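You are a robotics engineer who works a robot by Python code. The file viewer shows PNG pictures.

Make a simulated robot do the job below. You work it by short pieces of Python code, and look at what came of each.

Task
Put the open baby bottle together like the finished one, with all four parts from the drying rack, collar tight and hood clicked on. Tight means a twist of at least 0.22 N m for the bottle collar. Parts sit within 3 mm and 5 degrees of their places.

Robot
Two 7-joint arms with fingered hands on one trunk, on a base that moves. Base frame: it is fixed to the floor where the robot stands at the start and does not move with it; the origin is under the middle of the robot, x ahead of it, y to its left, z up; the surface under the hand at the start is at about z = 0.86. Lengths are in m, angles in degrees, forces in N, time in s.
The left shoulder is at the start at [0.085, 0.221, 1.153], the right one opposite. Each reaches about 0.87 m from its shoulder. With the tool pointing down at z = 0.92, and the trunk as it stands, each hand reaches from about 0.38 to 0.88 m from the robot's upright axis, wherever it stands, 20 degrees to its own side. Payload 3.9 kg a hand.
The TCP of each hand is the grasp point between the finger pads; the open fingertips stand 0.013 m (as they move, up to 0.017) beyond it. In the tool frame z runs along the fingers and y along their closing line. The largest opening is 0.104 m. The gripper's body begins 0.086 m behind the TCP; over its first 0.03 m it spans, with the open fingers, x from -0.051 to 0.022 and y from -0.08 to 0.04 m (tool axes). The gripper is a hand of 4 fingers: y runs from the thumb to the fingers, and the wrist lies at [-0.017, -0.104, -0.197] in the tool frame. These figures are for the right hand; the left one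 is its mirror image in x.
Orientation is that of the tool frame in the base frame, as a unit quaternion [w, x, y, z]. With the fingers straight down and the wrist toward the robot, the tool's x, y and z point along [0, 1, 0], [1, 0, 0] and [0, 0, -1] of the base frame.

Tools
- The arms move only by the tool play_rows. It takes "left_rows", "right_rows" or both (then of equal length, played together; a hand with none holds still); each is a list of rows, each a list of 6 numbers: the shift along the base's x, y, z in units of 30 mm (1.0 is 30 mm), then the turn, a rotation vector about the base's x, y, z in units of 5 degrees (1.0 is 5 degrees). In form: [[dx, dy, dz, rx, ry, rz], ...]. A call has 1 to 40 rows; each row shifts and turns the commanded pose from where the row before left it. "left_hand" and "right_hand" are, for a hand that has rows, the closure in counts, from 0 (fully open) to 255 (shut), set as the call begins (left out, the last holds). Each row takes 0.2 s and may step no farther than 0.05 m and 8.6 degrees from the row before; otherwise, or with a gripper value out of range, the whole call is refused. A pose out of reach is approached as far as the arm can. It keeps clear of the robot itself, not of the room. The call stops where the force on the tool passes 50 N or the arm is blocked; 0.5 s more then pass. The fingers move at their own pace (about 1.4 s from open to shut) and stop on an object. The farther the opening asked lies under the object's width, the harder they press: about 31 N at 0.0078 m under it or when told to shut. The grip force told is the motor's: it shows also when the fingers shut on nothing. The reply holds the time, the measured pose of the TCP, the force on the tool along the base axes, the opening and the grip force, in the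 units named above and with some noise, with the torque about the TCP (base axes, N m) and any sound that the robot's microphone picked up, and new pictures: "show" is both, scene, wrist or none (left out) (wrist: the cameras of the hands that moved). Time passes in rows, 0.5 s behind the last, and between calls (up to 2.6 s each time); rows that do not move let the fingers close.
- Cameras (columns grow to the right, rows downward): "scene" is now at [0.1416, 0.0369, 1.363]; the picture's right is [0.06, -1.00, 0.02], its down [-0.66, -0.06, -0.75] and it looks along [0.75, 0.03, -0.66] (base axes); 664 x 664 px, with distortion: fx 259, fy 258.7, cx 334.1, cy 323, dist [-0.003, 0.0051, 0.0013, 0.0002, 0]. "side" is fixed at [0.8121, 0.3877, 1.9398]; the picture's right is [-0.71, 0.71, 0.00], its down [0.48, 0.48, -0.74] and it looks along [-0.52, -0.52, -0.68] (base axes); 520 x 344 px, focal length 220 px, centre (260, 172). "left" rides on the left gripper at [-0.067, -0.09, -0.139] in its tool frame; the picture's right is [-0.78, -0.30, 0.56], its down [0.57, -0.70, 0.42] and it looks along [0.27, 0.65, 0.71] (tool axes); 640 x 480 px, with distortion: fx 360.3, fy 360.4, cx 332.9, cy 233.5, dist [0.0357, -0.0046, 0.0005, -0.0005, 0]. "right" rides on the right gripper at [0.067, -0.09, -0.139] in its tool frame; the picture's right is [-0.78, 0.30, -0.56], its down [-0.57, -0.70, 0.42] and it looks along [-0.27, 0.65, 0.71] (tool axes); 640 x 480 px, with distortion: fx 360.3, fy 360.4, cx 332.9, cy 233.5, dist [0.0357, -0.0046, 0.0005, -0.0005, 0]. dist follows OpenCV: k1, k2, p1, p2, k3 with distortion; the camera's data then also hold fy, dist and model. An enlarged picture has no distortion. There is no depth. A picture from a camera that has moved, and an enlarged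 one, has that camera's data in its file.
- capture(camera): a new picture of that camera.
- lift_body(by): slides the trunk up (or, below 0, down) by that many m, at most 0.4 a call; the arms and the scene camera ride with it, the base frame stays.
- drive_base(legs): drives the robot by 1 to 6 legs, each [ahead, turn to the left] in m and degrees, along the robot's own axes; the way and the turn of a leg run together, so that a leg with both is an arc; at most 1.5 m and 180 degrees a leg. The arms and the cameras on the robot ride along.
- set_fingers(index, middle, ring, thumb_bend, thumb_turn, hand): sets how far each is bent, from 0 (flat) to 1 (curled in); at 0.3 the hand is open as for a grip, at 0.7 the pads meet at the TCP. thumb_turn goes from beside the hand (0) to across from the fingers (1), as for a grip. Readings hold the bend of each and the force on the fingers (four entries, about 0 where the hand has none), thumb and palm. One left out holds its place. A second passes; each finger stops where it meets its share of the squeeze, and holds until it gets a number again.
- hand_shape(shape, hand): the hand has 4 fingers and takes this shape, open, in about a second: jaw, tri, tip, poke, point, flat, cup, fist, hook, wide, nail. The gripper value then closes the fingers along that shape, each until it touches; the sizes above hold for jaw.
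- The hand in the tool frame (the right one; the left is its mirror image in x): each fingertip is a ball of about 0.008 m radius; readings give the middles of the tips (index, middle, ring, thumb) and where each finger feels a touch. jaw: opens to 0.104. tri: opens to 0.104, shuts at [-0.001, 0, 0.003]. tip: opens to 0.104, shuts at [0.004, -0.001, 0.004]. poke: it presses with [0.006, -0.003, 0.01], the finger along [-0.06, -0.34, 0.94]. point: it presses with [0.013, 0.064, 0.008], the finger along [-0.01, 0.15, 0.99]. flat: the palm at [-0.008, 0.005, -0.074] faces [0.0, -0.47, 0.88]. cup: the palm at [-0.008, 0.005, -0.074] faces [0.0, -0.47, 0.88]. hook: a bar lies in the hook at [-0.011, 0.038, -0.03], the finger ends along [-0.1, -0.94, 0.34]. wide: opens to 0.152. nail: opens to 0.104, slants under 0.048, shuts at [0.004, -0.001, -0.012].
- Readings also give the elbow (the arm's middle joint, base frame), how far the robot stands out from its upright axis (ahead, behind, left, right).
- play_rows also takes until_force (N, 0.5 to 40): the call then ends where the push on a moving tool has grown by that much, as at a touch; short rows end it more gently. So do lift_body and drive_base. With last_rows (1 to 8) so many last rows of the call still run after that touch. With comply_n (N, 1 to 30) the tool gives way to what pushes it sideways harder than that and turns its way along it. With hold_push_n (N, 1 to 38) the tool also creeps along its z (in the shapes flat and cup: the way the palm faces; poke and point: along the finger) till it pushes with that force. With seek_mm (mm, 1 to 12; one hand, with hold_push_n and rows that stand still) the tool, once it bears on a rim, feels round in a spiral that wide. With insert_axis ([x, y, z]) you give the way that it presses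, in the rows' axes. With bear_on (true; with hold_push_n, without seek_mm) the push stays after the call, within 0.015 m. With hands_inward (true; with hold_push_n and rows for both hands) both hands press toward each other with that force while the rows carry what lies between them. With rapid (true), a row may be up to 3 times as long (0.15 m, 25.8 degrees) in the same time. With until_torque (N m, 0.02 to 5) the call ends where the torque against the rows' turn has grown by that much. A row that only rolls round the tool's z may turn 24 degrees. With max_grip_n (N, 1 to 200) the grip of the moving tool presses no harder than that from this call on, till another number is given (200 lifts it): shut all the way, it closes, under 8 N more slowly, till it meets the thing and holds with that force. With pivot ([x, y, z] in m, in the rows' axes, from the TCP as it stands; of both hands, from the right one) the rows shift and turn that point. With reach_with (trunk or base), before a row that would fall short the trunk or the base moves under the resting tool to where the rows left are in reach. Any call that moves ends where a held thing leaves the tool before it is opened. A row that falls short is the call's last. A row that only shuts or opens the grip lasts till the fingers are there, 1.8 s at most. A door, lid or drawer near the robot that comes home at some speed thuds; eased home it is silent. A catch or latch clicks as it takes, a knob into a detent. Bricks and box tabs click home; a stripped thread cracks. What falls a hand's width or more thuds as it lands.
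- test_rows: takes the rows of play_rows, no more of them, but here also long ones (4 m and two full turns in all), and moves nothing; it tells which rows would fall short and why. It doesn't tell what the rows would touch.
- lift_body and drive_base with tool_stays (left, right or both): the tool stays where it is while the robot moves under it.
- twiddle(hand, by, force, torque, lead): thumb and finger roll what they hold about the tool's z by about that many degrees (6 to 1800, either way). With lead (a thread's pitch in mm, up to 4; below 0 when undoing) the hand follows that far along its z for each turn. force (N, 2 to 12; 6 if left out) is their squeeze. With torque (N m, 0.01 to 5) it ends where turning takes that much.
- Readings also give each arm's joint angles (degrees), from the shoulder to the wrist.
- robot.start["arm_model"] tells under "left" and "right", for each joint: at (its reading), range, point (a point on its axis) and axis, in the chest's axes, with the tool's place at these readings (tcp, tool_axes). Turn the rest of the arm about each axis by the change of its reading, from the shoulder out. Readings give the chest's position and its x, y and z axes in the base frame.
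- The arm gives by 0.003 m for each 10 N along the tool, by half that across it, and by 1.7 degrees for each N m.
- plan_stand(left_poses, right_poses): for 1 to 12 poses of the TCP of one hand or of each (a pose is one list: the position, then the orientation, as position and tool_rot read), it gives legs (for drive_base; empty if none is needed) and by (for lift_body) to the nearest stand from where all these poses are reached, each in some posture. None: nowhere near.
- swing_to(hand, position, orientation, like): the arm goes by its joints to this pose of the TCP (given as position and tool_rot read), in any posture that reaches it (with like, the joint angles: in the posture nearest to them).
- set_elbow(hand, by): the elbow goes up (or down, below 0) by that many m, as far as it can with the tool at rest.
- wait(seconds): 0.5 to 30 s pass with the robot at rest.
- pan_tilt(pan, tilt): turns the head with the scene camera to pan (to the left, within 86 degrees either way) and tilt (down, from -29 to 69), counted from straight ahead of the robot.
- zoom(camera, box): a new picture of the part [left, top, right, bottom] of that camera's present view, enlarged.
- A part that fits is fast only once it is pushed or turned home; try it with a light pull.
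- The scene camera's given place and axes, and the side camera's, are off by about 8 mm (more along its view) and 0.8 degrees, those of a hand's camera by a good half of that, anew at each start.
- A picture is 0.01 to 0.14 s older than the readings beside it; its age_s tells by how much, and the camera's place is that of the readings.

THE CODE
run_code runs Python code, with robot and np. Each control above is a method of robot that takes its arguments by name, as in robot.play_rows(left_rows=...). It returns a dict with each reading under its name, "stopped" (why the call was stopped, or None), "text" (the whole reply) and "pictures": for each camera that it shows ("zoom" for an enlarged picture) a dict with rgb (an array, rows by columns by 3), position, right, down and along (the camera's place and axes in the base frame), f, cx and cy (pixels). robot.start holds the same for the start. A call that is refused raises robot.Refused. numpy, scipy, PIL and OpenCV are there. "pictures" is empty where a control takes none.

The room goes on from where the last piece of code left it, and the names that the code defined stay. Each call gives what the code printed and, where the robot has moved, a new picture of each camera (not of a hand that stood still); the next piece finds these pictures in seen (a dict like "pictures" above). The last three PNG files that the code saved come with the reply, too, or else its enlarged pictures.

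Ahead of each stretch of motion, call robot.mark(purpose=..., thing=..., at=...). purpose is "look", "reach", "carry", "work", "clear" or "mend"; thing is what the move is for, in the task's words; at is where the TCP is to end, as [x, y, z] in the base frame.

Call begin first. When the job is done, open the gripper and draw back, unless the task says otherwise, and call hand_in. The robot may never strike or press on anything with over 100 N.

Request:
begin()

```text
The code runs in /workdir/runs/start0.
t: 0.0
left_position: [0.5276, 0.2948, 1.1722]
left_tool_rot: [0.0, 0.707, 0.707, 0.007]
left_contact_force: [-0.3, -0.1, 0.6]
left_wrist_torque: [-0.02, 0.0, 0.0]
left_opening: 0.1041
left_grasp_force: 0.0
left_shape: jaw
left_bend: [0.3, 0.3, 0.3, 0.3, 0.98]
left_finger forces: [0.0, 0.0, 0.1, 0.1, 0.0, 0.0]
left_fingertips: [[-0.0117, 0.0586, 0.0029], [0.0111, 0.0606, 0.0043], [0.0351, 0.0601, -0.0002], [-0.0002, -0.0607, 0.0011]]
left_joint angles: [51.3, 76.9, -12.2, 123.5, 75.8, -100.2, 48.3]
left_elbow: [0.2212, 0.4757, 1.1627]
right_position: [0.5756, -0.1124, 1.1789]
right_tool_rot: [0.005, 0.707, 0.707, -0.001]
right_contact_force: [0.7, -1.1, 0.5]
right_wrist_torque: [0.03, 0.02, 0.01]
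right_opening: 0.1034
right_grasp_force: 0.0
right_shape: jaw
right_bend: [0.3, 0.3, 0.3, 0.3, 0.98]
right_finger forces: [0.0, 0.0, 0.0, 0.1, 0.1, 0.1]
right_fingertips: [[0.0122, 0.0594, 0.0028], [-0.0105, 0.0597, 0.0043], [-0.0351, 0.059, -0.0001], [0.0, -0.0593, 0.0014]]
right_joint angles: [80.2, 64.2, -38.6, 94.9, -108.1, 95.4, -137.0]
right_elbow: [0.3038, -0.4112, 1.2092]
trunk travel left (down, up): [-0.6, 0.34]
robot x, y, heading: [0.0002, -0.0011, 0.0]
stands out: [0.651, 0.235, 0.581, 0.461]
chest position: [0.0007, 0.0266, 1.1486]
chest axes: [[1.0, 0.0, 0.0], [0.0, 0.9997, -0.023], [0.0, 0.023, 0.9997]]
head pan, tilt: [3.7, 41.5]
at 0 s; pictures: scene, right, left, side
```

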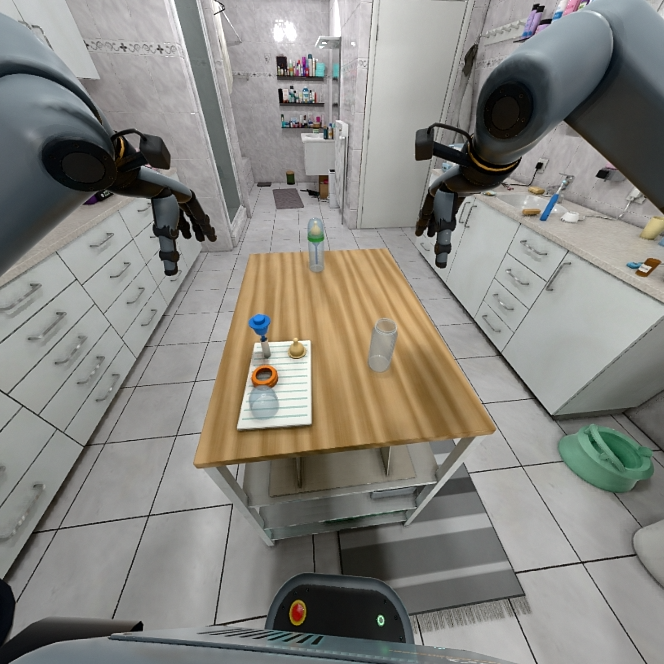

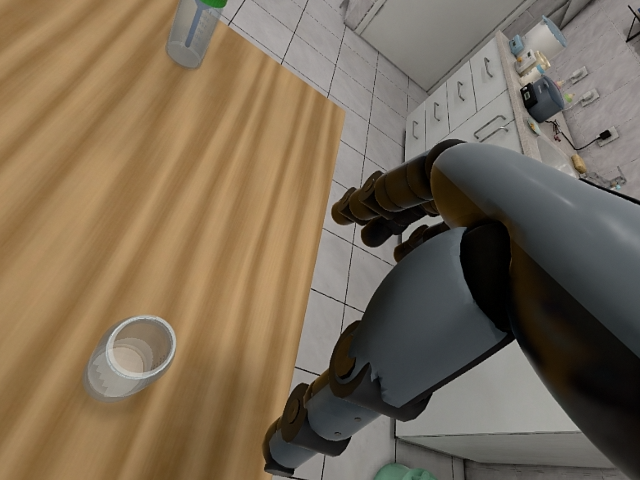

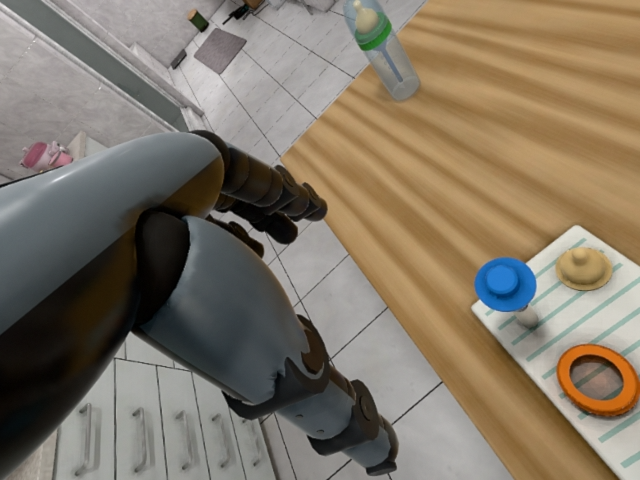

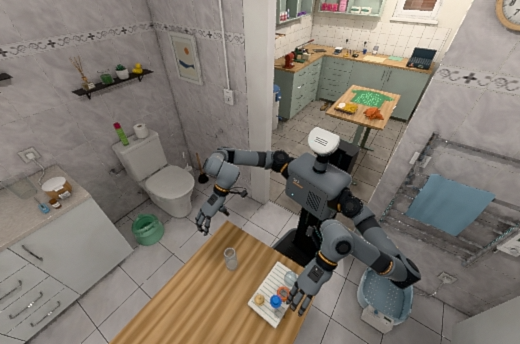

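```python
import numpy as np, cv2
from PIL import Image
print(robot.start.keys())
for k,v in robot.start['pictures'].items():
    print(k,{a:(b if a!='rgb' else b.shape) for a,b in v.items()})
z1=robot.zoom(camera='scene',box=[225,300,335,410])
z2=robot.zoom(camera='scene',box=[280,208,352,280])
z3=robot.zoom(camera='scene',box=[345,305,420,380])
print({a:(b if a!='rgb' else b.shape) for a,b in z1['pictures']['zoom'].items()})
print(robot.start['arm_model'])
```

```text
dict_keys(['stopped', 'text', 't', 'left_position', 'left_tool_rot', 'left_contact_force', 'left_wrist_torque', 'left_opening', 'left_grasp_force', 'left_shape', 'left_bend', 'left_finger forces', 'left_fingertips', 'left_joint angles', 'left_elbow', 'right_position', 'right_tool_rot', 'right_contact_force', 'right_wrist_torque', 'right_opening', 'right_grasp_force', 'right_shape', 'right_bend', 'right_finger forces', 'right_fingertips', 'right_joint angles', 'right_elbow', 'trunk travel left (down, up)', 'robot x, y, heading', 'stands out', 'chest position', 'chest axes', 'head pan, tilt', 'pictures', 'arm_model'])
scene {'position': array([0.1416, 0.0369, 1.363 ]), 'right': array([ 0.0644, -0.9977,  0.023 ]), 'down': array([-0.6614, -0.0599, -0.7477]), 'along': array([ 0.7473,  0.0329, -0.6637]), 'f': 259.0, 'cx': 334.1, 'cy': 323.0, 'fy': 258.7, 'dist': array([-0.003 ,  0.0051,  0.0013,  0.0002,  0.    ]), 'model': 'radial', 'age_s': 0.029, 'rgb': (664, 664, 3)}
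right {'position': array([ 0.4829, -0.043 ,  1.3171]), 'right': array([ 0.2928, -0.7696,  0.5674]), 'down': array([-0.6991, -0.5771, -0.4221]), 'along': array([ 0.6524, -0.273 , -0.7071]), 'f': 360.3, 'cx': 332.9, 'cy': 233.5, 'fy': 360.4, 'dist': array([ 0.0357, -0.0046,  0.0005, -0.0005,  0.    ]), 'model': 'radial', 'age_s': 0.031, 'rgb': (480, 640, 3)}
left {'position': array([0.4362, 0.2276, 1.3105]), 'right': array([-0.2912, -0.7717, -0.5655]), 'down': array([-0.6977,  0.5757, -0.4264]), 'along': array([ 0.6546,  0.2704, -0.706 ]), 'f': 360.3, 'cx': 332.9, 'cy': 233.5, 'fy': 360.4, 'dist': array([ 0.0357, -0.0046,  0.0005, -0.0005,  0.    ]), 'model': 'radial', 'age_s': 0.033, 'rgb': (480, 640, 3)}
side {'position': array([0.8121, 0.3877, 1.9398]), 'right': array([-0.7072,  0.707 ,  0.    ]), 'down': array([ 0.4792,  0.4793, -0.7353]), 'along': array([-0.5199, -0.52  , -0.6777]), 'f': 219.9, 'cx': 260.0, 'cy': 172.0, 'age_s': 0.046, 'rgb': (344, 520, 3)}
{'position': array([0.1416, 0.0369, 1.363 ]), 'right': array([ 0.0644, -0.9977,  0.023 ]), 'down': array([-0.6614, -0.0599, -0.7477]), 'along': array([ 0.7473,  0.0329, -0.6637]), 'f': 1562.0, 'cx': 658.5, 'cy': 139.1, 'age_s': 0.029, 'rgb': (664, 664, 3)}
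{'left': {'at': [51.3, 76.9, -12.22, 123.48, 75.79, -100.22, 48.31], 'range': [[-66.0, 170.0], [-23.0, 147.0], [-147.0, 147.0], [2.0, 144.0], [-164.0, 164.0], [-115.0, 115.0], [-172.0, 172.0]], 'point': [[0.07, 0.1272, 0.0003], [0.086, 0.1942, 0.0092], [0.1202, 0.2739, 0.0071], [0.2223, 0.4508, 0.0193], [0.2894, 0.3854, 0.0826], [0.4212, 0.2479, 0.2283], [0.4547, 0.2503, 0.1847]], 'axis': [[0.0, -0.9483, -0.3174], [0.6253, -0.2477, 0.74], [-0.3935, -0.919, 0.0249], [0.5262, -0.2474, -0.8136], [-0.4116, 0.763, -0.4983], [-0.5921, -0.6396, -0.4903], [-0.6088, -0.0436, 0.7921]], 'slides': [False, False, False, False, False, False, False], 'tcp': [0.5274, 0.2419, 0.032], 'tool_axes': [[-0.0006, 0.9985, 0.0546], [1.0, 0.0001, 0.0088], [0.0088, 0.0546, -0.9985]]}, 'right': {'at': [80.23, 64.22, -38.59, 94.87, -108.09, 95.38, -137.03], 'range': [[-66.0, 170.0], [-23.0, 147.0], [-147.0, 147.0], [2.0, 144.0], [-164.0, 164.0], [-115.0, 115.0], [-172.0, 172.0]], 'point': [[0.07, -0.1798, -0.0067], [0.0903, -0.2447, 0.0081], [0.1485, -0.3085, 0.0158], [0.3019, -0.4395, 0.0501], [0.3803, -0.388, 0.1131], [0.4683, -0.1893, 0.2147], [0.5017, -0.1878, 0.171]], 'axis': [[0.0, -0.9619, 0.2735], [-0.1697, -0.2695, -0.9479], [0.6718, -0.7354, 0.0888], [-0.4578, -0.3179, 0.8303], [0.5233, 0.6587, 0.5407], [-0.5411, 0.747, -0.3864], [0.6064, 0.0282, -0.7947]], 'slides': [False, False, False, False, False, False, False], 'tcp': [0.5739, -0.1655, 0.0195], 'tool_axes': [[0.0013, 0.9993, 0.0364], [1.0, -0.0015, 0.0057], [0.0058, 0.0364, -0.9993]]}}
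at 0 s; pictures: 002_zoom.png, 003_zoom.png, 004_zoom.png
```

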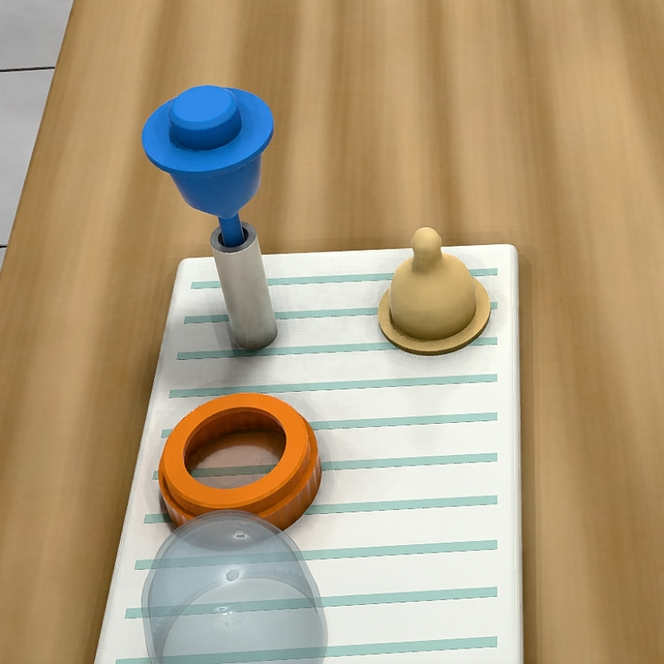

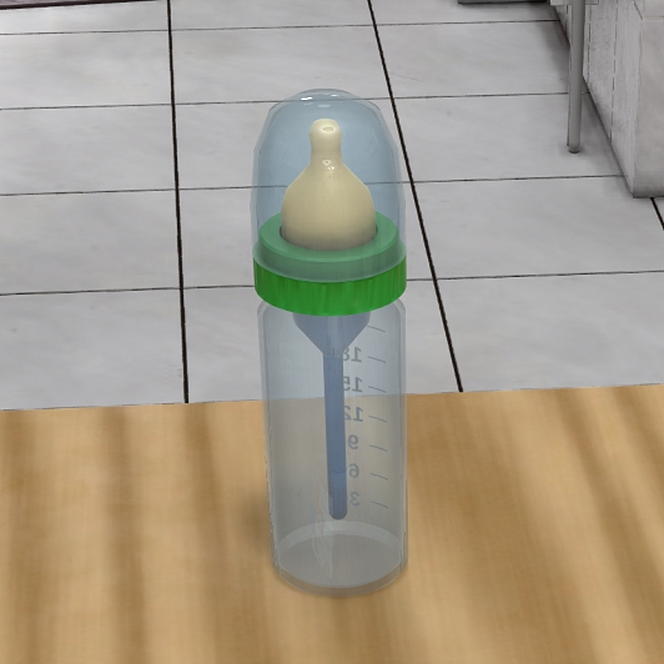

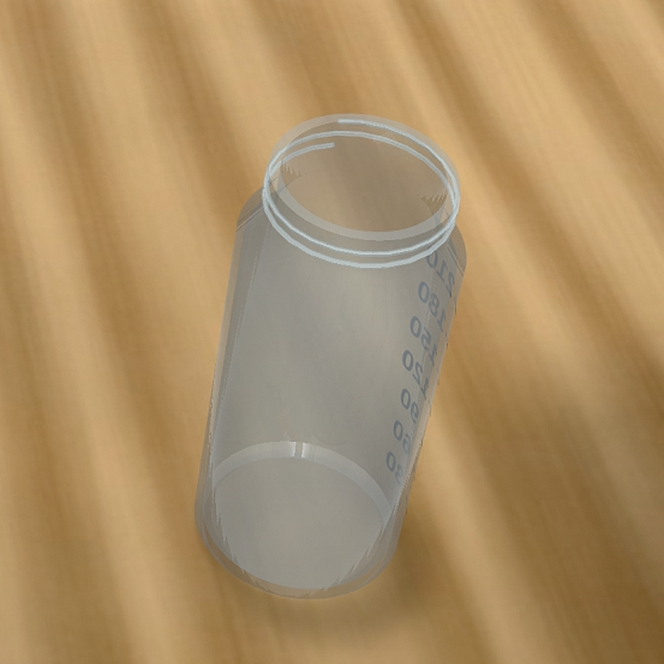

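```python
P={}
def Z(name,cam,box):
    r=robot.zoom(camera=cam,box=box); p=r['pictures']['zoom']; P[name]=p
    return p
P['s_rack']=z1['pictures']['zoom'];P['s_fin']=z2['pictures']['zoom'];P['s_bot']=z3['pictures']['zoom']
Z('l_rack','left',[460,220,640,420])
Z('r_bot','right',[70,295,190,415])
Z('l_fin','left',[325,0,435,110])
for k in P: print(k,P[k]['rgb'].shape,P[k]['f'],P[k]['cx'],P[k]['cy'],P[k]['along'])
```

```text
s_rack (664, 664, 3) 1562.0 658.5 139.1 [ 0.7473  0.0329 -0.6637]
s_fin (664, 664, 3) 2377.3 498.5 1059.2 [ 0.7473  0.0329 -0.6637]
s_bot (664, 664, 3) 2289.6 -96.3 159.9 [ 0.7473  0.0329 -0.6637]
l_rack (480, 640, 3) 875.8 -154.8 32.7 [ 0.6546  0.2704 -0.706 ]
r_bot (480, 640, 3) 1458.2 1126.9 -243.9 [ 0.6524 -0.273  -0.7071]
l_fin (480, 640, 3) 1606.6 111.1 1027.3 [ 0.6546  0.2704 -0.706 ]
at 0 s; pictures: 005_zoom.png, 006_zoom.png, 007_zoom.png
```

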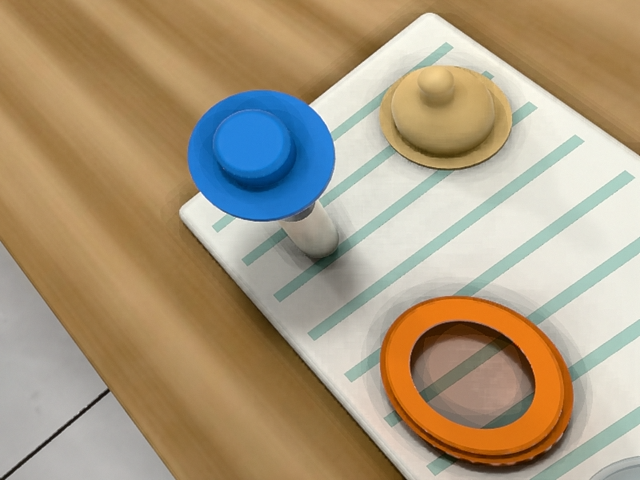

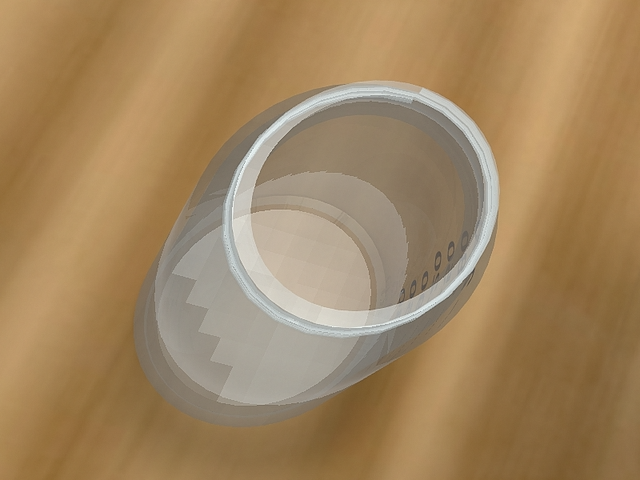

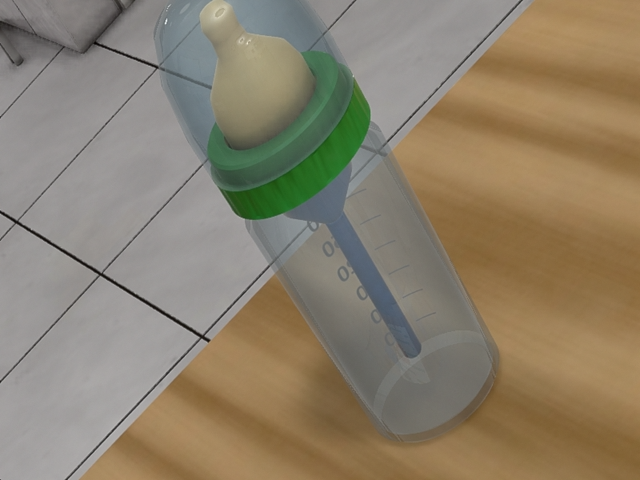

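```python
Z('s_rack2','scene',[228,352,318,442])
Z('side','side',[210,235,320,335])
Z('s_vent','scene',[235,308,290,363])
```

```text
at 0 s; pictures: 008_zoom.png, 009_zoom.png, 010_zoom.png
```

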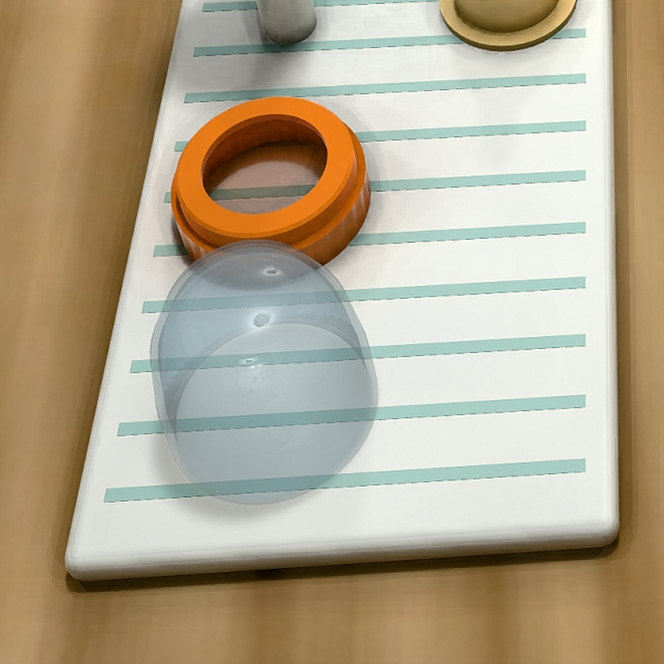

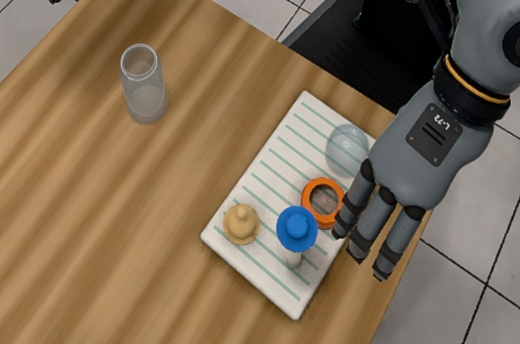

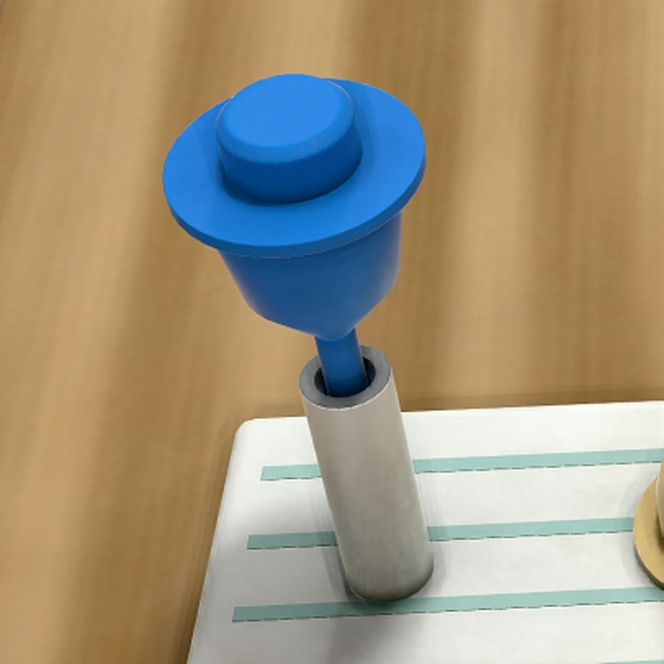

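```python
from scipy.optimize import least_squares
from scipy.spatial.transform import Rotation as Rot
for k in ['scene','left','right','side']: P['0'+k]=robot.start['pictures'][k]
def Rm(p): 
    M=np.array([p['right'],p['down'],p['along']],float); U,_,Vt=np.linalg.svd(M); return U@Vt
def Kd(p):
    return np.array([[p['f'],0,p['cx']],[0,p.get('fy',p['f']),p['cy']],[0,0,1.]]), np.array(p.get('dist',np.zeros(5)),float)
def ray(p,uv):
    K,d=Kd(p); n=cv2.undistortPoints(np.array(uv,float).reshape(-1,1,2),K,d).reshape(-1,2)
    v=np.c_[n,np.ones(len(n))]@Rm(p); v/=np.linalg.norm(v,axis=1)[:,None]
    return v if np.ndim(uv)>1 else v[0]
def proj(p,X):
    K,d=Kd(p); Xc=(np.atleast_2d(X)-p['position'])@Rm(p).T
    uv,_=cv2.projectPoints(Xc.astype(float),np.zeros(3),np.zeros(3),K,d); uv=uv.reshape(-1,2)
    return uv if np.ndim(X)>1 else uv[0]
def onz(p,uv,z):
    v=ray(p,uv); o=np.array(p['position'])
    if v.ndim==1: return o+v*(z-o[2])/v[2]
    return o+v*((z-o[2])/v[:,2])[:,None]
def tri(obs):
    A=np.zeros((3,3));b=np.zeros(3)
    for p,uv in obs:
        v=ray(p,uv);M=np.eye(3)-np.outer(v,v);A+=M;b+=M@p['position']
    X=np.linalg.solve(A,b)
    return X,[round(1000*np.linalg.norm(np.cross(X-p['position'],ray(p,uv))),1) for p,uv in obs]
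np.set_printoptions(precision=4,suppress=True,linewidth=160)
print('vent top',tri([(P['s_vent'],(285,112)),(P['l_rack'],(251,143)),(P['side'],(297,223))]))
print('vent top',tri([(P['s_vent'],(285,112)),(P['l_rack'],(251,143))]))
print('teat top',tri([(P['s_rack'],(426,236)),(P['l_rack'],(435,80))]))
print('collar top',tri([(P['s_rack2'],(265,164)),(P['l_rack'],(473,374))]))
print('rack corner FL',tri([(P['s_rack'],(180,259)),(P['l_rack'],(180,212))]))
print('rack corner FR',tri([(P['s_rack'],(517,245)),(P['l_rack'],(430,12))]))
print('bottle top',tri([(P['s_bot'],(363,177)),(P['r_bot'],(365,205))]))
print('bottle top',tri([(P['s_bot'],(363,177)),(P['r_bot'],(365,205)),(P['side'],(139,61))]))
print('bottle base',tri([(P['s_bot'],(298,520)),(P['r_bot'],(260,312))]))
print('fin base',tri([(P['s_fin'],(340,560)),(P['l_fin'],(437,387))]))
print('fin teat',tri([(P['s_fin'],(324,124)),(P['l_fin'],(214,8))]))
print('fin vent end',tri([(P['s_fin'],(338,516)),(P['l_fin'],(413,352))]))
```

```text
vent top (array([0.5651, 0.2231, 0.994 ]), [np.float64(3.0), np.float64(4.5), np.float64(3.2)])
vent top (array([0.5729, 0.2241, 0.9848]), [np.float64(1.5), np.float64(1.5)])
teat top (array([0.5882, 0.1495, 0.907 ]), [np.float64(1.5), np.float64(1.5)])
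collar top (array([0.4945, 0.2082, 0.8816]), [np.float64(0.3), np.float64(0.3)])
rack corner FL (array([0.6177, 0.2708, 0.8515]), [np.float64(1.0), np.float64(1.0)])
rack corner FR (array([0.6364, 0.1199, 0.8562]), [np.float64(2.1), np.float64(2.1)])
bottle top (array([ 0.5647, -0.057 ,  0.9906]), [np.float64(0.0), np.float64(0.0)])
bottle top (array([ 0.5648, -0.0563,  0.9898]), [np.float64(1.0), np.float64(0.7), np.float64(1.7)])
bottle base (array([ 0.5623, -0.0574,  0.8635]), [np.float64(1.1), np.float64(1.1)])
fin base (array([1.0509, 0.1489, 0.8455]), [np.float64(6.5), np.float64(6.5)])
fin teat (array([1.03  , 0.1496, 1.0424]), [np.float64(8.0), np.float64(8.0)])
fin vent end (array([1.0535, 0.1497, 0.8656]), [np.float64(6.8), np.float64(6.8)])
at 0 s; pictures: none, as the robot has not moved
```

```python
S=robot.start
def q2R(q): return Rot.from_quat([q[1],q[2],q[3],q[0]]).as_matrix()
def R2q(R):
    q=Rot.from_matrix(R).as_quat(); return [q[3],q[0],q[1],q[2]]
R0=np.array([[0,1,0],[1,0,0],[0,0,-1.]]).T
def Rz(a): return Rot.from_euler('z',a,degrees=True).as_matrix()
def Rdown(yaw): return Rz(yaw)@R0
AM=S['arm_model']
def fk(hand,q,chest=None,cax=None,full=False):
    m=AM[hand]; chest=np.array(S['chest position']) if chest is None else chest
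    C=np.array(S['chest axes']).T if cax is None else cax
    R=np.eye(3);t=np.zeros(3);pts=[]
    for i in range(7):
        a=np.array(m['axis'][i]);a=a/np.linalg.norm(a);p=np.array(m['point'][i])
        pts.append(chest+C@(R@p+t))
        Ri=Rot.from_rotvec(a*np.radians(q[i]-m['at'][i])).as_matrix()
        t=R@(p-Ri@p)+t;R=R@Ri
    pos=chest+C@(R@np.array(m['tcp'])+t); Rt=C@R@np.array(m['tool_axes']).T
    return (pos,Rt,np.array(pts)) if full else (pos,Rt)
for h in ['left','right']:
    p,R,pts=fk(h,S[h+'_joint angles'],full=True); print(p,S[h+'_position']);print(R);print(pts)
def rows_to(p0,R0_,p1,R1,n):
    d=(np.array(p1)-np.array(p0))/n/0.03
    rv=np.degrees(Rot.from_matrix(R1@R0_.T).as_rotvec())/n/5
    return [list(d)+list(rv)]*n
pl=np.array(S['left_position']);Rl=q2R(S['left_tool_rot'])
for yaw in [90,60,30,0,-30,-60,-90,-120,-150,-179]:
    r=robot.test_rows(left_rows=rows_to(pl,Rl,[0.565,-0.057,0.99],Rdown(yaw),24))
    print(yaw,r['text'][:400])
```

```text
[0.5281 0.269  1.1752] [0.5276, 0.2948, 1.1722]
[[ 0.      1.      0.0093]
 [ 0.9995 -0.0004  0.0315]
 [ 0.0315  0.0093 -0.9995]]
[[0.0707 0.1538 1.146 ]
 [0.0867 0.221  1.1533]
 [0.1209 0.3006 1.1494]
 [0.223  0.4777 1.1575]
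 [0.2901 0.4138 1.2223]
 [0.4218 0.2796 1.3712]
 [0.4553 0.281  1.3276]]
[ 0.5745 -0.1383  1.1715] [0.5756, -0.1124, 1.1789]
[[ 0.0014  1.      0.0051]
 [ 0.9998 -0.0014  0.0131]
 [ 0.0131  0.005  -0.9998]]
[[ 0.0707 -0.1533  1.146 ]
 [ 0.091  -0.2178  1.1623]
 [ 0.1492 -0.2814  1.1714]
 [ 0.3027 -0.4116  1.2086]
 [ 0.3811 -0.3586  1.2704]
 [ 0.469  -0.1575  1.3673]
 [ 0.5024 -0.157   1.3235]]
90 left hand would fall short: row 18, 19, 20, 21, 22, 23, 24 (row 18: the arm would meet the other arm; short by 0.005 m and 1.0 degrees; the last pose is in reach with the trunk moved by 0.05 m; with reach_with the robot looks for a place from which the rows are in reach)
left fingertips at the last pose, as now bent (base frame): [[0.578, 0.0, 0.987], [0.555, 0.001, 0.986], [0.531, 0.001, 0.99], [
60 left hand would fall short: row 21, 22, 23, 24 (row 21: the arm would meet the other arm; short by 0.016 m and 3.0 degrees; the last pose is in reach with the trunk moved by 0.1 m; with reach_with the robot looks for a place from which the rows are in reach)
left fingertips at the last pose, as now bent (base frame): [[0.606, -0.014, 0.987], [0.586, -0.002, 0.986], [0.566, 0.01, 0.99], [0.536, -0.
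30 left hand would fall short: row 24 (row 24: the arm would meet the other arm; short by 0.014 m and 1.0 degrees; the last pose is in reach with the trunk moved by 0.05 m; with reach_with the robot looks for a place from which the rows are in reach)
left fingertips at the last pose, as now bent (base frame): [[0.623, -0.04, 0.987], [0.612, -0.019, 0.986], [0.6, 0.001, 0.99], [0.514, -0.089, 0.989]]
0 every row is in reach
left fingertips at the last pose, as now bent (base frame): [[0.625, -0.071, 0.987], [0.626, -0.048, 0.986], [0.626, -0.024, 0.99], [0.506, -0.059, 0.989]]
-30 every row is in reach
left fingertips at the last pose, as now bent (base frame): [[0.611, -0.099, 0.987], [0.624, -0.079, 0.986], [0.635, -0.059, 0.99], [0.514, -0.029, 0.989]]
-60 every row is in reach
left fingertips at the last pose, as now bent (base frame): [[0.585, -0.116, 0.987], [0.606, -0.105, 0.986], [0.626, -0.093, 0.99], [0.536, -0.007, 0.989]]
-90 every row is in reach
left fingertips at the last pose, as now bent (base frame): [[0.554, -0.118, 0.987], [0.577, -0.119, 0.986], [0.601, -0.119, 0.99], [0.566, 0.001, 0.989]]
-120 every row is in reach
left fingertips at the last pose, as now bent (base frame): [[0.526, -0.104, 0.987], [0.546, -0.117, 0.986], [0.566, -0.129, 0.99], [0.596, -0.007, 0.989]]
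-150 every row is in reach
left fingertips at the last pose, as now bent (base frame): [[0.509, -0.078, 0.987], [0.52, -0.099, 0.986], [0.532, -0.119, 0.99], [0.618, -0.029, 0.989]]
-179 left hand would fall short: row 23, 24 (row 23: the arm would meet the other arm; short by 0.012 m and 5.0 degrees; no clear posture reaches the last pose from here; it does with the base 0.1 m ahead and 0.0 to the left; it does with the tool turned by [-10.0, -11.0, 0.0] degrees about the base axes; with reach_with the robot looks for a place from which the rows are in reach)
left fingertips at t
at 0 s; pictures: scene, side
```

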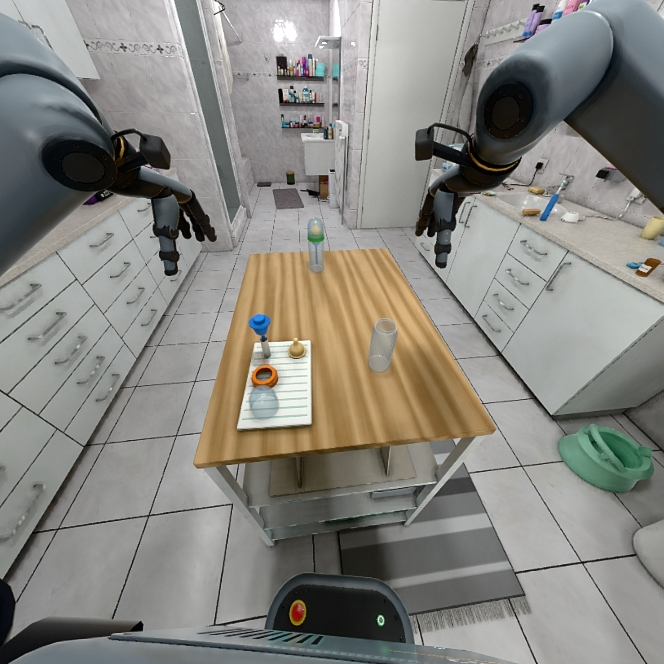

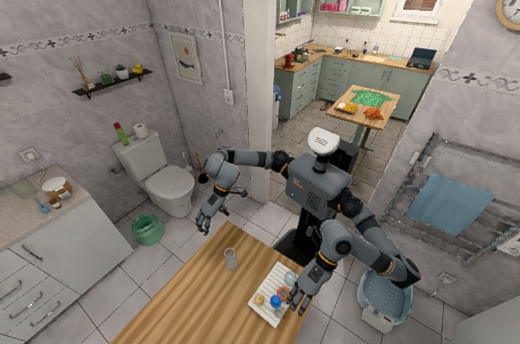

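```python
from scipy.interpolate import PchipInterpolator
from scipy.spatial.transform import Slerp
for uv in [(194,466),(495,430),(388,248),(250,253)]: print(onz(P['0scene'],uv,0.86))
CMD={h:(np.array(S[h+'_position']),q2R(S[h+'_tool_rot'])) for h in ['left','right']}
LAST=dict(S)
def path_rows(p0,R0_,wps,vmax=0.03,wmax=7.0,ease=True,nmin=2):
    """wps: list of (pos,R). smooth path through them, returns rows"""
    ps=[np.array(p0,float)]+[np.array(w[0],float) for w in wps]; Rs=[R0_]+[w[1] for w in wps]
    s=[0]
    for i in range(1,len(ps)):
        a=np.degrees(Rot.from_matrix(Rs[i]@Rs[i-1].T).magnitude())
        s.append(s[-1]+max(np.linalg.norm(ps[i]-ps[i-1])/vmax,a/wmax,1e-3))
    s=np.array(s); f=PchipInterpolator(s,np.array(ps)); sl=Slerp(s,Rot.from_matrix(np.array(Rs)))
    n=max(nmin,int(np.ceil(s[-1]))+(2 if ease else 0))
    while True:
        w=np.ones(n)
        if ease and n>=5: w[0]=w[-1]=0.35; w[1]=w[-2]=0.75
        u=np.r_[0,np.cumsum(w)]/w.sum()*s[-1]; u[-1]=s[-1]; u=np.clip(u,0,s[-1])
        pp=f(u); RR=sl(u)
        d=np.diff(pp,axis=0); rv=np.degrees((RR[1:]*RR[:-1].inv()).as_rotvec())
        if np.linalg.norm(d,axis=1).max()<0.049 and np.linalg.norm(rv,axis=1).max()<8.5: break
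        n+=1
    return np.c_[d/0.03,rv/5].tolist()
def apply_rows(p,R,rows):
    p=p.copy()
    for r in rows:
        p=p+np.array(r[:3])*0.03; R=Rot.from_rotvec(np.radians(np.array(r[3:])*5)).as_matrix()@R
    return p,R
def Rside(az,tilt):
    a,t=np.radians(az),np.radians(tilt)
    z=np.array([np.cos(a)*np.cos(t),np.sin(a)*np.cos(t),-np.sin(t)]); y=np.array([np.sin(a),-np.cos(a),0]); x=np.cross(y,z)
    return np.array([x,y,z]).T
B0=np.array([0.564,-0.057])
for az in [70,80,90]:
    Rr=Rside(az,10); g=np.r_[B0,0.93]-0.006*Rr[:,2]; pre=g-0.075*Rr[:,2]
    rows=path_rows(*CMD['right'],[(pre+[0,-0.02,0.07],Rside(az,25)),(pre,Rr),(g,Rr)])
    lrows=path_rows(*CMD['left'],[([0.564,-0.057,0.995],Rdown(-90))])
    r=robot.test_rows(right_rows=rows); print(az,len(rows),r['text'][:600]); print(r.keys())
```

```text
[0.3024 0.286  0.86  ]
[ 0.4118 -0.2838  0.86  ]
[ 1.2263 -0.1424  0.86  ]
[1.1141 0.438  0.86  ]
70 17 every row is in reach
right fingertips at the last pose, as now bent (base frame): [[0.616, -0.08, 0.941], [0.616, -0.083, 0.918], [0.612, -0.09, 0.895], [0.503, -0.042, 0.93]]
dict_keys(['stopped', 'text', 'every row is in reach', 'right fingertips at the last pose, as now bent (base frame)', 'pictures'])
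80 17 every row is in reach
right fingertips at the last pose, as now bent (base frame): [[0.619, -0.07, 0.941], [0.619, -0.073, 0.918], [0.617, -0.081, 0.896], [0.501, -0.053, 0.93]]
dict_keys(['stopped', 'text', 'every row is in reach', 'right fingertips at the last pose, as now bent (base frame)', 'pictures'])
90 17 every row is in reach
right fingertips at the last pose, as now bent (base frame): [[0.62, -0.06, 0.941], [0.621, -0.063, 0.918], [0.62, -0.071, 0.895], [0.501, -0.063, 0.93]]
dict_keys(['stopped', 'text', 'every row is in reach', 'right fingertips at the last pose, as now bent (base frame)', 'pictures'])
at 0 s; pictures: scene, side
```

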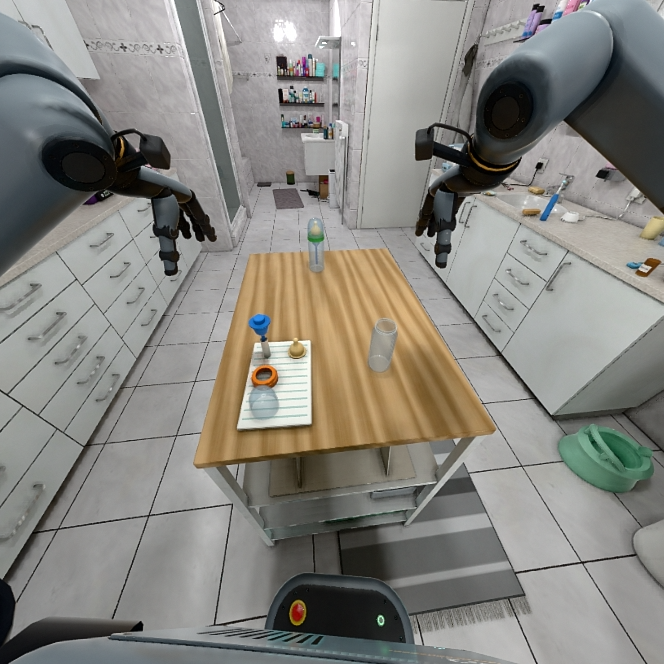

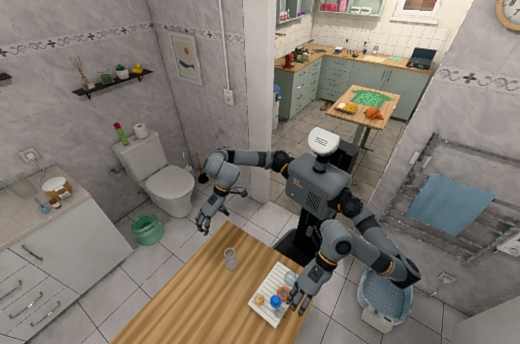

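```python
def Zc(name,cam,X,half,base):
    uv=proj(base,np.array(X,float)); H,W=base['rgb'].shape[:2]; hx=half*W/H
    box=[int(round(uv[0]-hx)),int(round(uv[1]-half)),int(round(uv[0]+hx)),int(round(uv[1]+half))]
    box=[max(0,box[0]),max(0,box[1]),min(W,box[2]),min(H,box[3])]
    return Z(name,cam,box)
Zc('l0_vent','left',[0.573,0.224,0.975],42,P['0left'])
Zc('l0_teat','left',[0.588,0.15,0.885],40,P['0left'])
Zc('l0_collar','left',[0.4945,0.208,0.878],45,P['0left'])
Zc('s0_teat','scene',[0.588,0.15,0.885],22,P['0scene'])
Zc('s0_collar','scene',[0.4945,0.208,0.878],22,P['0scene'])
Zc('s0_hood','scene',[0.43,0.195,0.885],26,P['0scene'])
Zc('s0_bot','scene',[0.564,-0.057,0.925],34,P['0scene'])
for az in [80]:
  Rr=Rside(az,10); g=np.r_[B0,0.93]-0.006*Rr[:,2]
  for y0,y1 in [(60,-180),(90,-150)]:
    rr=rows_to(*CMD['right'],g,Rr,8)+[[0]*6]*32
    lr=[[0]*6]*8+rows_to(*CMD['left'],np.r_[B0,0.99],Rdown(y0),8)+[[0,0,0,0,0,(y1-y0)/24/5]]*24
    r=robot.test_rows(right_rows=rr,left_rows=lr); print(az,y0,r['text'][:900])
```

```text
80 60 left hand would fall short: row 40 (row 40: joint 6 at its end (1 is at the shoulder); short by 0.002 m and 5.0 degrees; no clear posture reaches the last pose from here; it does with the base 0.1 m ahead and 0.0 to the left; it does with the tool turned by [-11.0, -11.0, 0.0] degrees about the base axes; with reach_with the robot looks for a place from which the rows are in reach)
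left fingertips at the last pose, as now bent (base frame): [[0.505, -0.046, 0.987], [0.504, -0.069, 0.986], [0.504, -0.093, 0.99], [0.624, -0.058, 0.989]]
right fingertips at the last pose, as now bent (base frame): [[0.619, -0.07, 0.941], [0.619, -0.073, 0.918], [0.617, -0.081, 0.895], [0.501, -0.053, 0.93]]
80 90 every row is in reach
left fingertips at the last pose, as now bent (base frame): [[0.507, -0.077, 0.987], [0.517, -0.098, 0.986], [0.529, -0.119, 0.99], [0.616, -0.028, 0.989]]
right fingertips at the last pose, as now bent (base frame): [[0.619, -0.07, 0.941], [0.619, -0.073, 0.918], [0.617, -0.081, 0.895], [0.501, -0.053, 0.93]]
at 0 s; pictures: scene, side, 030_zoom.png, 031_zoom.png, 032_zoom.png
```

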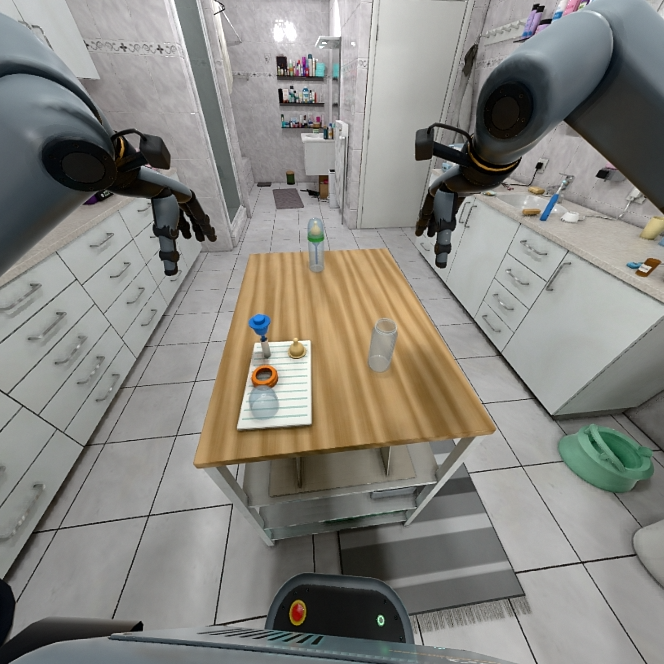

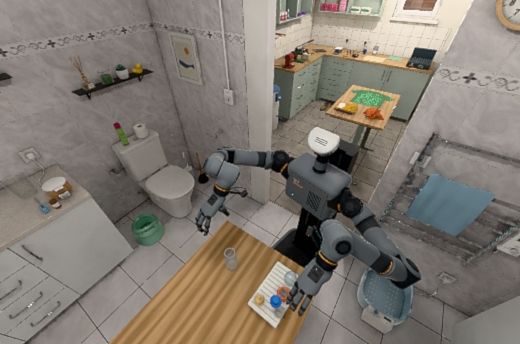

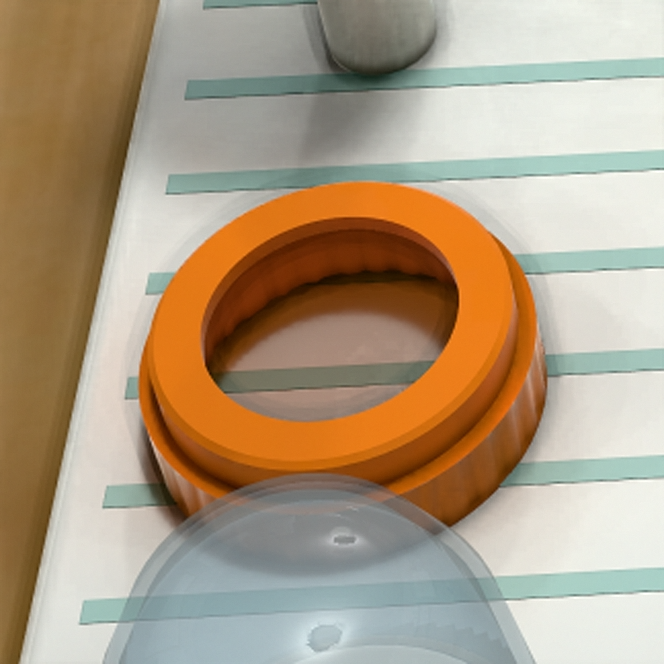

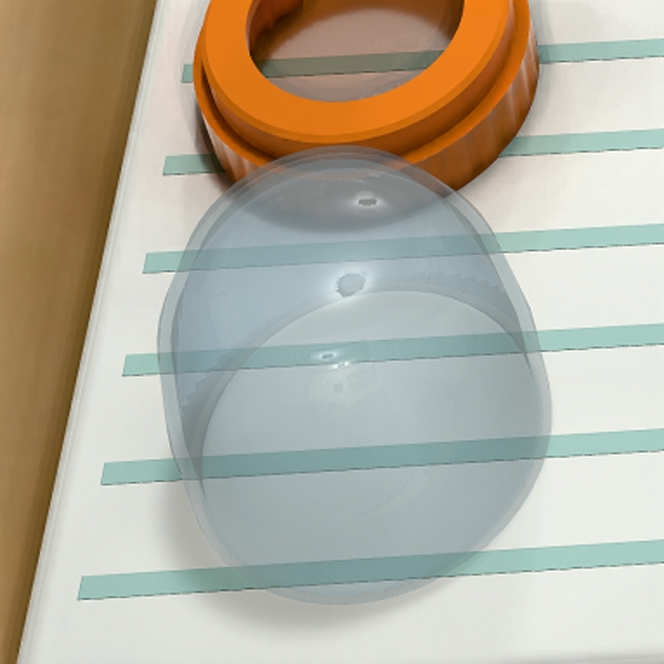

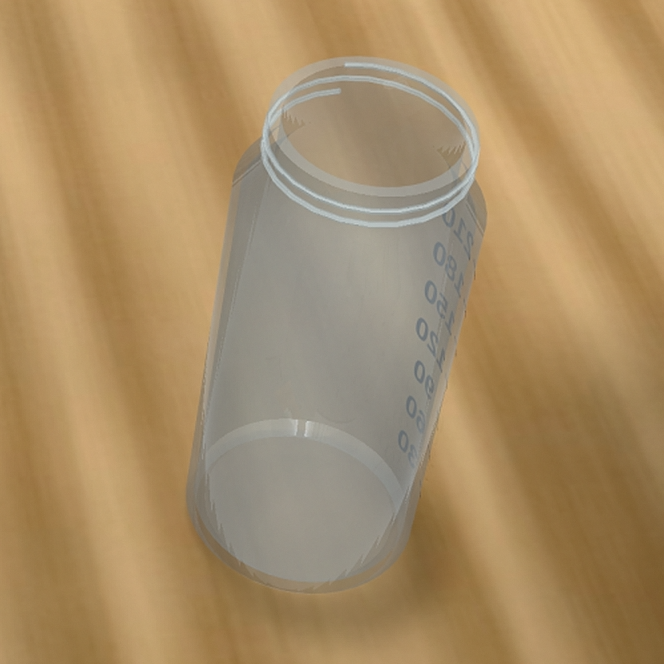

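```python
LOG=[]
def brief(r,hands=('left','right')):
    print('t',r['t'],'stopped',r['stopped'])
    for h in hands:
        p=np.array(r[h+'_position']);R=q2R(r[h+'_tool_rot'])
        print(h,'pos',p,'err mm',np.round(1000*(p-CMD[h][0]),1),'rot err',np.round(np.degrees(Rot.from_matrix(R@CMD[h][1].T).as_rotvec()),2),'F',r[h+'_contact_force'],'T',r[h+'_wrist_torque'],'open',r[h+'_opening'],'grip',r[h+'_grasp_force'])
        print('   ff',r[h+'_finger forces'],'tips',r[h+'_fingertips'],'q',r[h+'_joint angles'])
    ex=[l for l in r['text'].split('\n') if not (l.startswith('left_') or l.startswith('right_') or l.startswith('t:') or l.startswith('chest') or l.startswith('head') or l.startswith('stands') or l.startswith('robot x') or l.startswith('trunk'))]
    ex+=[l for l in r['text'].split('\n') if 'touch' in l and l not in ex]
    print(' | '.join(ex))
def play(hand,rows,grip=None,quiet=False,**kw):
    global LAST
    a={hand+'_rows':rows}
    if grip is not None: a[hand+'_hand']=int(grip)
    r=robot.play_rows(**a,**kw); LAST=r; LOG.append(r)
    CMD[hand]=apply_rows(*CMD[hand],rows)
    if not quiet: brief(r,(hand,))
    return r
def go(hand,wps,grip=None,vmax=0.03,wmax=7.0,**kw):
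    return play(hand,path_rows(*CMD[hand],wps,vmax=vmax,wmax=wmax),grip,**kw)
Rr=Rside(80,10); g=np.r_[B0,0.93]-0.006*Rr[:,2]; pre=g-0.07*Rr[:,2]
robot.mark(purpose='reach',thing='open baby bottle',at=[float(v) for v in g])
r=go('right',[(pre+[0,-0.025,0.075],Rside(80,28)),(pre,Rr)])
print(r['text'])
```

```text
t 3.4 stopped None
right pos [ 0.5473 -0.1297  0.9443] err mm [-3.7  1.   1.1] rot err [-0.15 -0.08 -0.24] F [0.2, 0.5, 0.5] T [0.02, 0.02, 0.01] open 0.1037 grip 0.0
   ff [0.1, 0.0, 0.0, 0.0, 0.1, 0.0] tips [[0.0122, 0.0594, 0.0028], [-0.0105, 0.0597, 0.0043], [-0.035, 0.0597, 0.0009], [0.0, -0.0593, 0.0014]] q [-4.4, 38.0, -8.4, 102.0, -67.8, 30.6, -172.6]
right joints allow a turn about the tool's z of: [360.0, 0.0]
t: 3.4
left_position: [0.5258, 0.2951, 1.1731]
left_tool_rot: [0.001, 0.707, 0.707, 0.008]
left_contact_force: [0.2, -0.7, -0.3]
left_wrist_torque: [0.0, 0.02, -0.04]
left_opening: 0.1041
left_grasp_force: 0.0
left_shape: jaw
left_bend: [0.3, 0.3, 0.3, 0.3, 0.98]
left_finger forces: [0.0, 0.0, 0.0, 0.0, 0.0, 0.0]
left_fingertips: [[-0.0117, 0.0586, 0.0029], [0.0111, 0.0606, 0.0043], [0.0351, 0.0601, -0.0002], [-0.0002, -0.0607, 0.0011]]
left_joint angles: [51.4, 77.5, -12.3, 123.7, 76.1, -99.8, 48.4]
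left_elbow: [0.2211, 0.4789, 1.1583]
right_position: [0.5473, -0.1297, 0.9443]
right_tool_rot: [-0.411, 0.588, 0.492, 0.493]
right_contact_force: [0.2, 0.5, 0.5]
right_wrist_torque: [0.02, 0.02, 0.01]
right_opening: 0.1037
right_grasp_force: 0.0
right_shape: jaw
right_bend: [0.3, 0.3, 0.3, 0.3, 0.98]
right_finger forces: [0.1, 0.0, 0.0, 0.0, 0.1, 0.0]
right_fingertips: [[0.0122, 0.0594, 0.0028], [-0.0105, 0.0597, 0.0043], [-0.035, 0.0597, 0.0009], [0.0, -0.0593, 0.0014]]
right_joint angles: [-4.4, 38.0, -8.4, 102.0, -67.8, 30.6, -172.6]
right_elbow: [0.0771, -0.4027, 0.9162]
right joints allow a turn about the tool's z of: [360.0, 0.0]
trunk travel left (down, up): [-0.6, 0.34]
robot x, y, heading: [0.0002, -0.0011, 0.0]
stands out: [0.621, 0.235, 0.582, 0.451]
chest position: [-0.0011, 0.0262, 1.1496]
chest axes: [[1.0, 0.0, 0.0002], [0.0, 0.9997, -0.0229], [-0.0002, 0.0229, 0.9997]]
head pan, tilt: [3.7, 41.5]
at 3 s; pictures: scene, right, side
```

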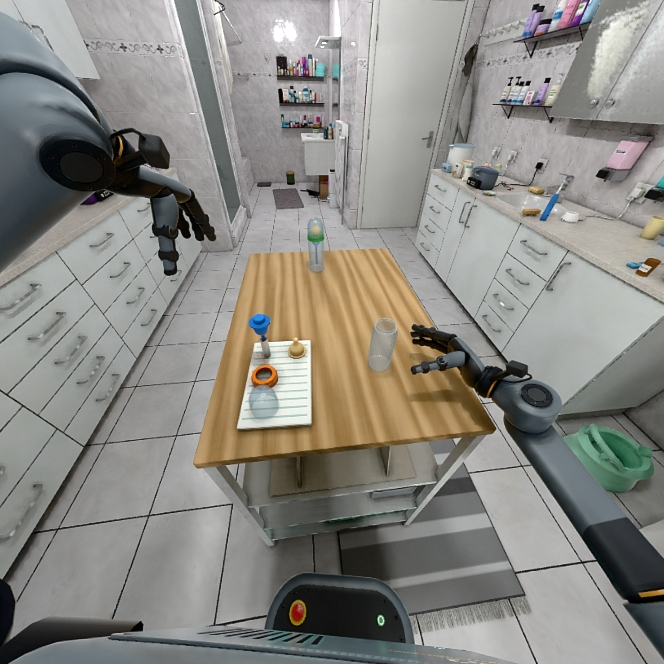

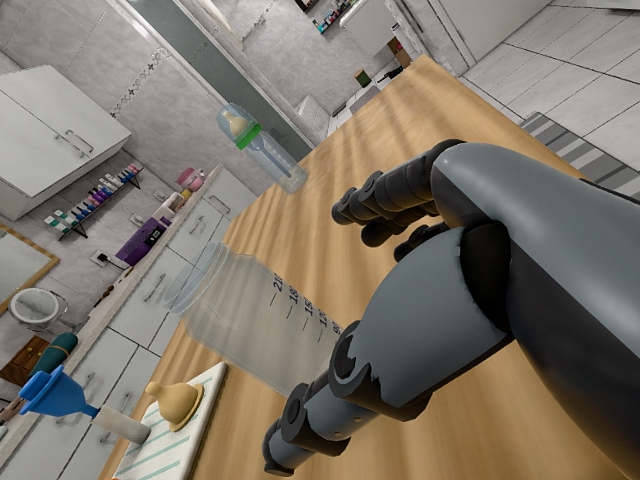

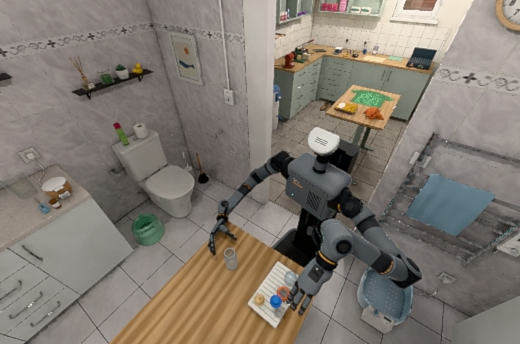

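```python
for k in seen: P['1'+k]=seen[k]
Z('r1_bot','right',[140,220,380,400])
Z('r1_neck','right',[140,225,280,330])
Z('r1_vent','right',[5,350,165,470])
Z('r1_teat','right',[122,360,232,442])
Z('r1_fin','right',[195,92,335,197])
def rectify(p,X,half=0.06,scale=6000,name=None,grid=True):
    """orthographic-like picture on the vertical plane through X facing the camera"""
    X=np.array(X,float); d=X-p['position']; d[2]=0; d/=np.linalg.norm(d); u=np.array([d[1],-d[0],0])
    n=int(2*half*scale); a=(np.arange(n)-n/2)/scale
    A,Bq=np.meshgrid(a,-a); W=X+A[...,None]*u+Bq[...,None]*np.array([0,0,1.])
    uv=proj(p,W.reshape(-1,3)).reshape(n,n,2).astype(np.float32)
    im=cv2.remap(p['rgb'],uv[...,0],uv[...,1],cv2.INTER_CUBIC)
    if grid:
        for z in np.arange(np.ceil((X[2]-half)*100),np.floor((X[2]+half)*100)+1)/100:
            y=int(round(n/2-(z-X[2])*scale)); cv2.line(im,(0,y),(25,y),(255,0,0),1); cv2.line(im,(n-25,y),(n,y),(255,0,0),1); cv2.putText(im,'%.2f'%z,(27,y+4),0,0.4,(255,0,0),1)
        for k in range(-int(half*100),int(half*100)+1):
            x=int(round(n/2+k*0.01*scale)); cv2.line(im,(x,0),(x,15),(255,0,0),1); cv2.line(im,(x,n-15),(x,n),(255,0,0),1)
    if name: Image.fromarray(im).save(name)
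    return im,u
rectify(P['r1_vent'],[0.573,0.224,0.93],0.08,5000,'a.png')
rectify(P['r1_teat'],[0.588,0.15,0.885],0.04,10000,'b.png')
rectify(P['r1_bot'],[0.564,-0.057,0.93],0.08,5000,'c.png');
```

```text
at 3 s; pictures: a.png, b.png, c.png
```

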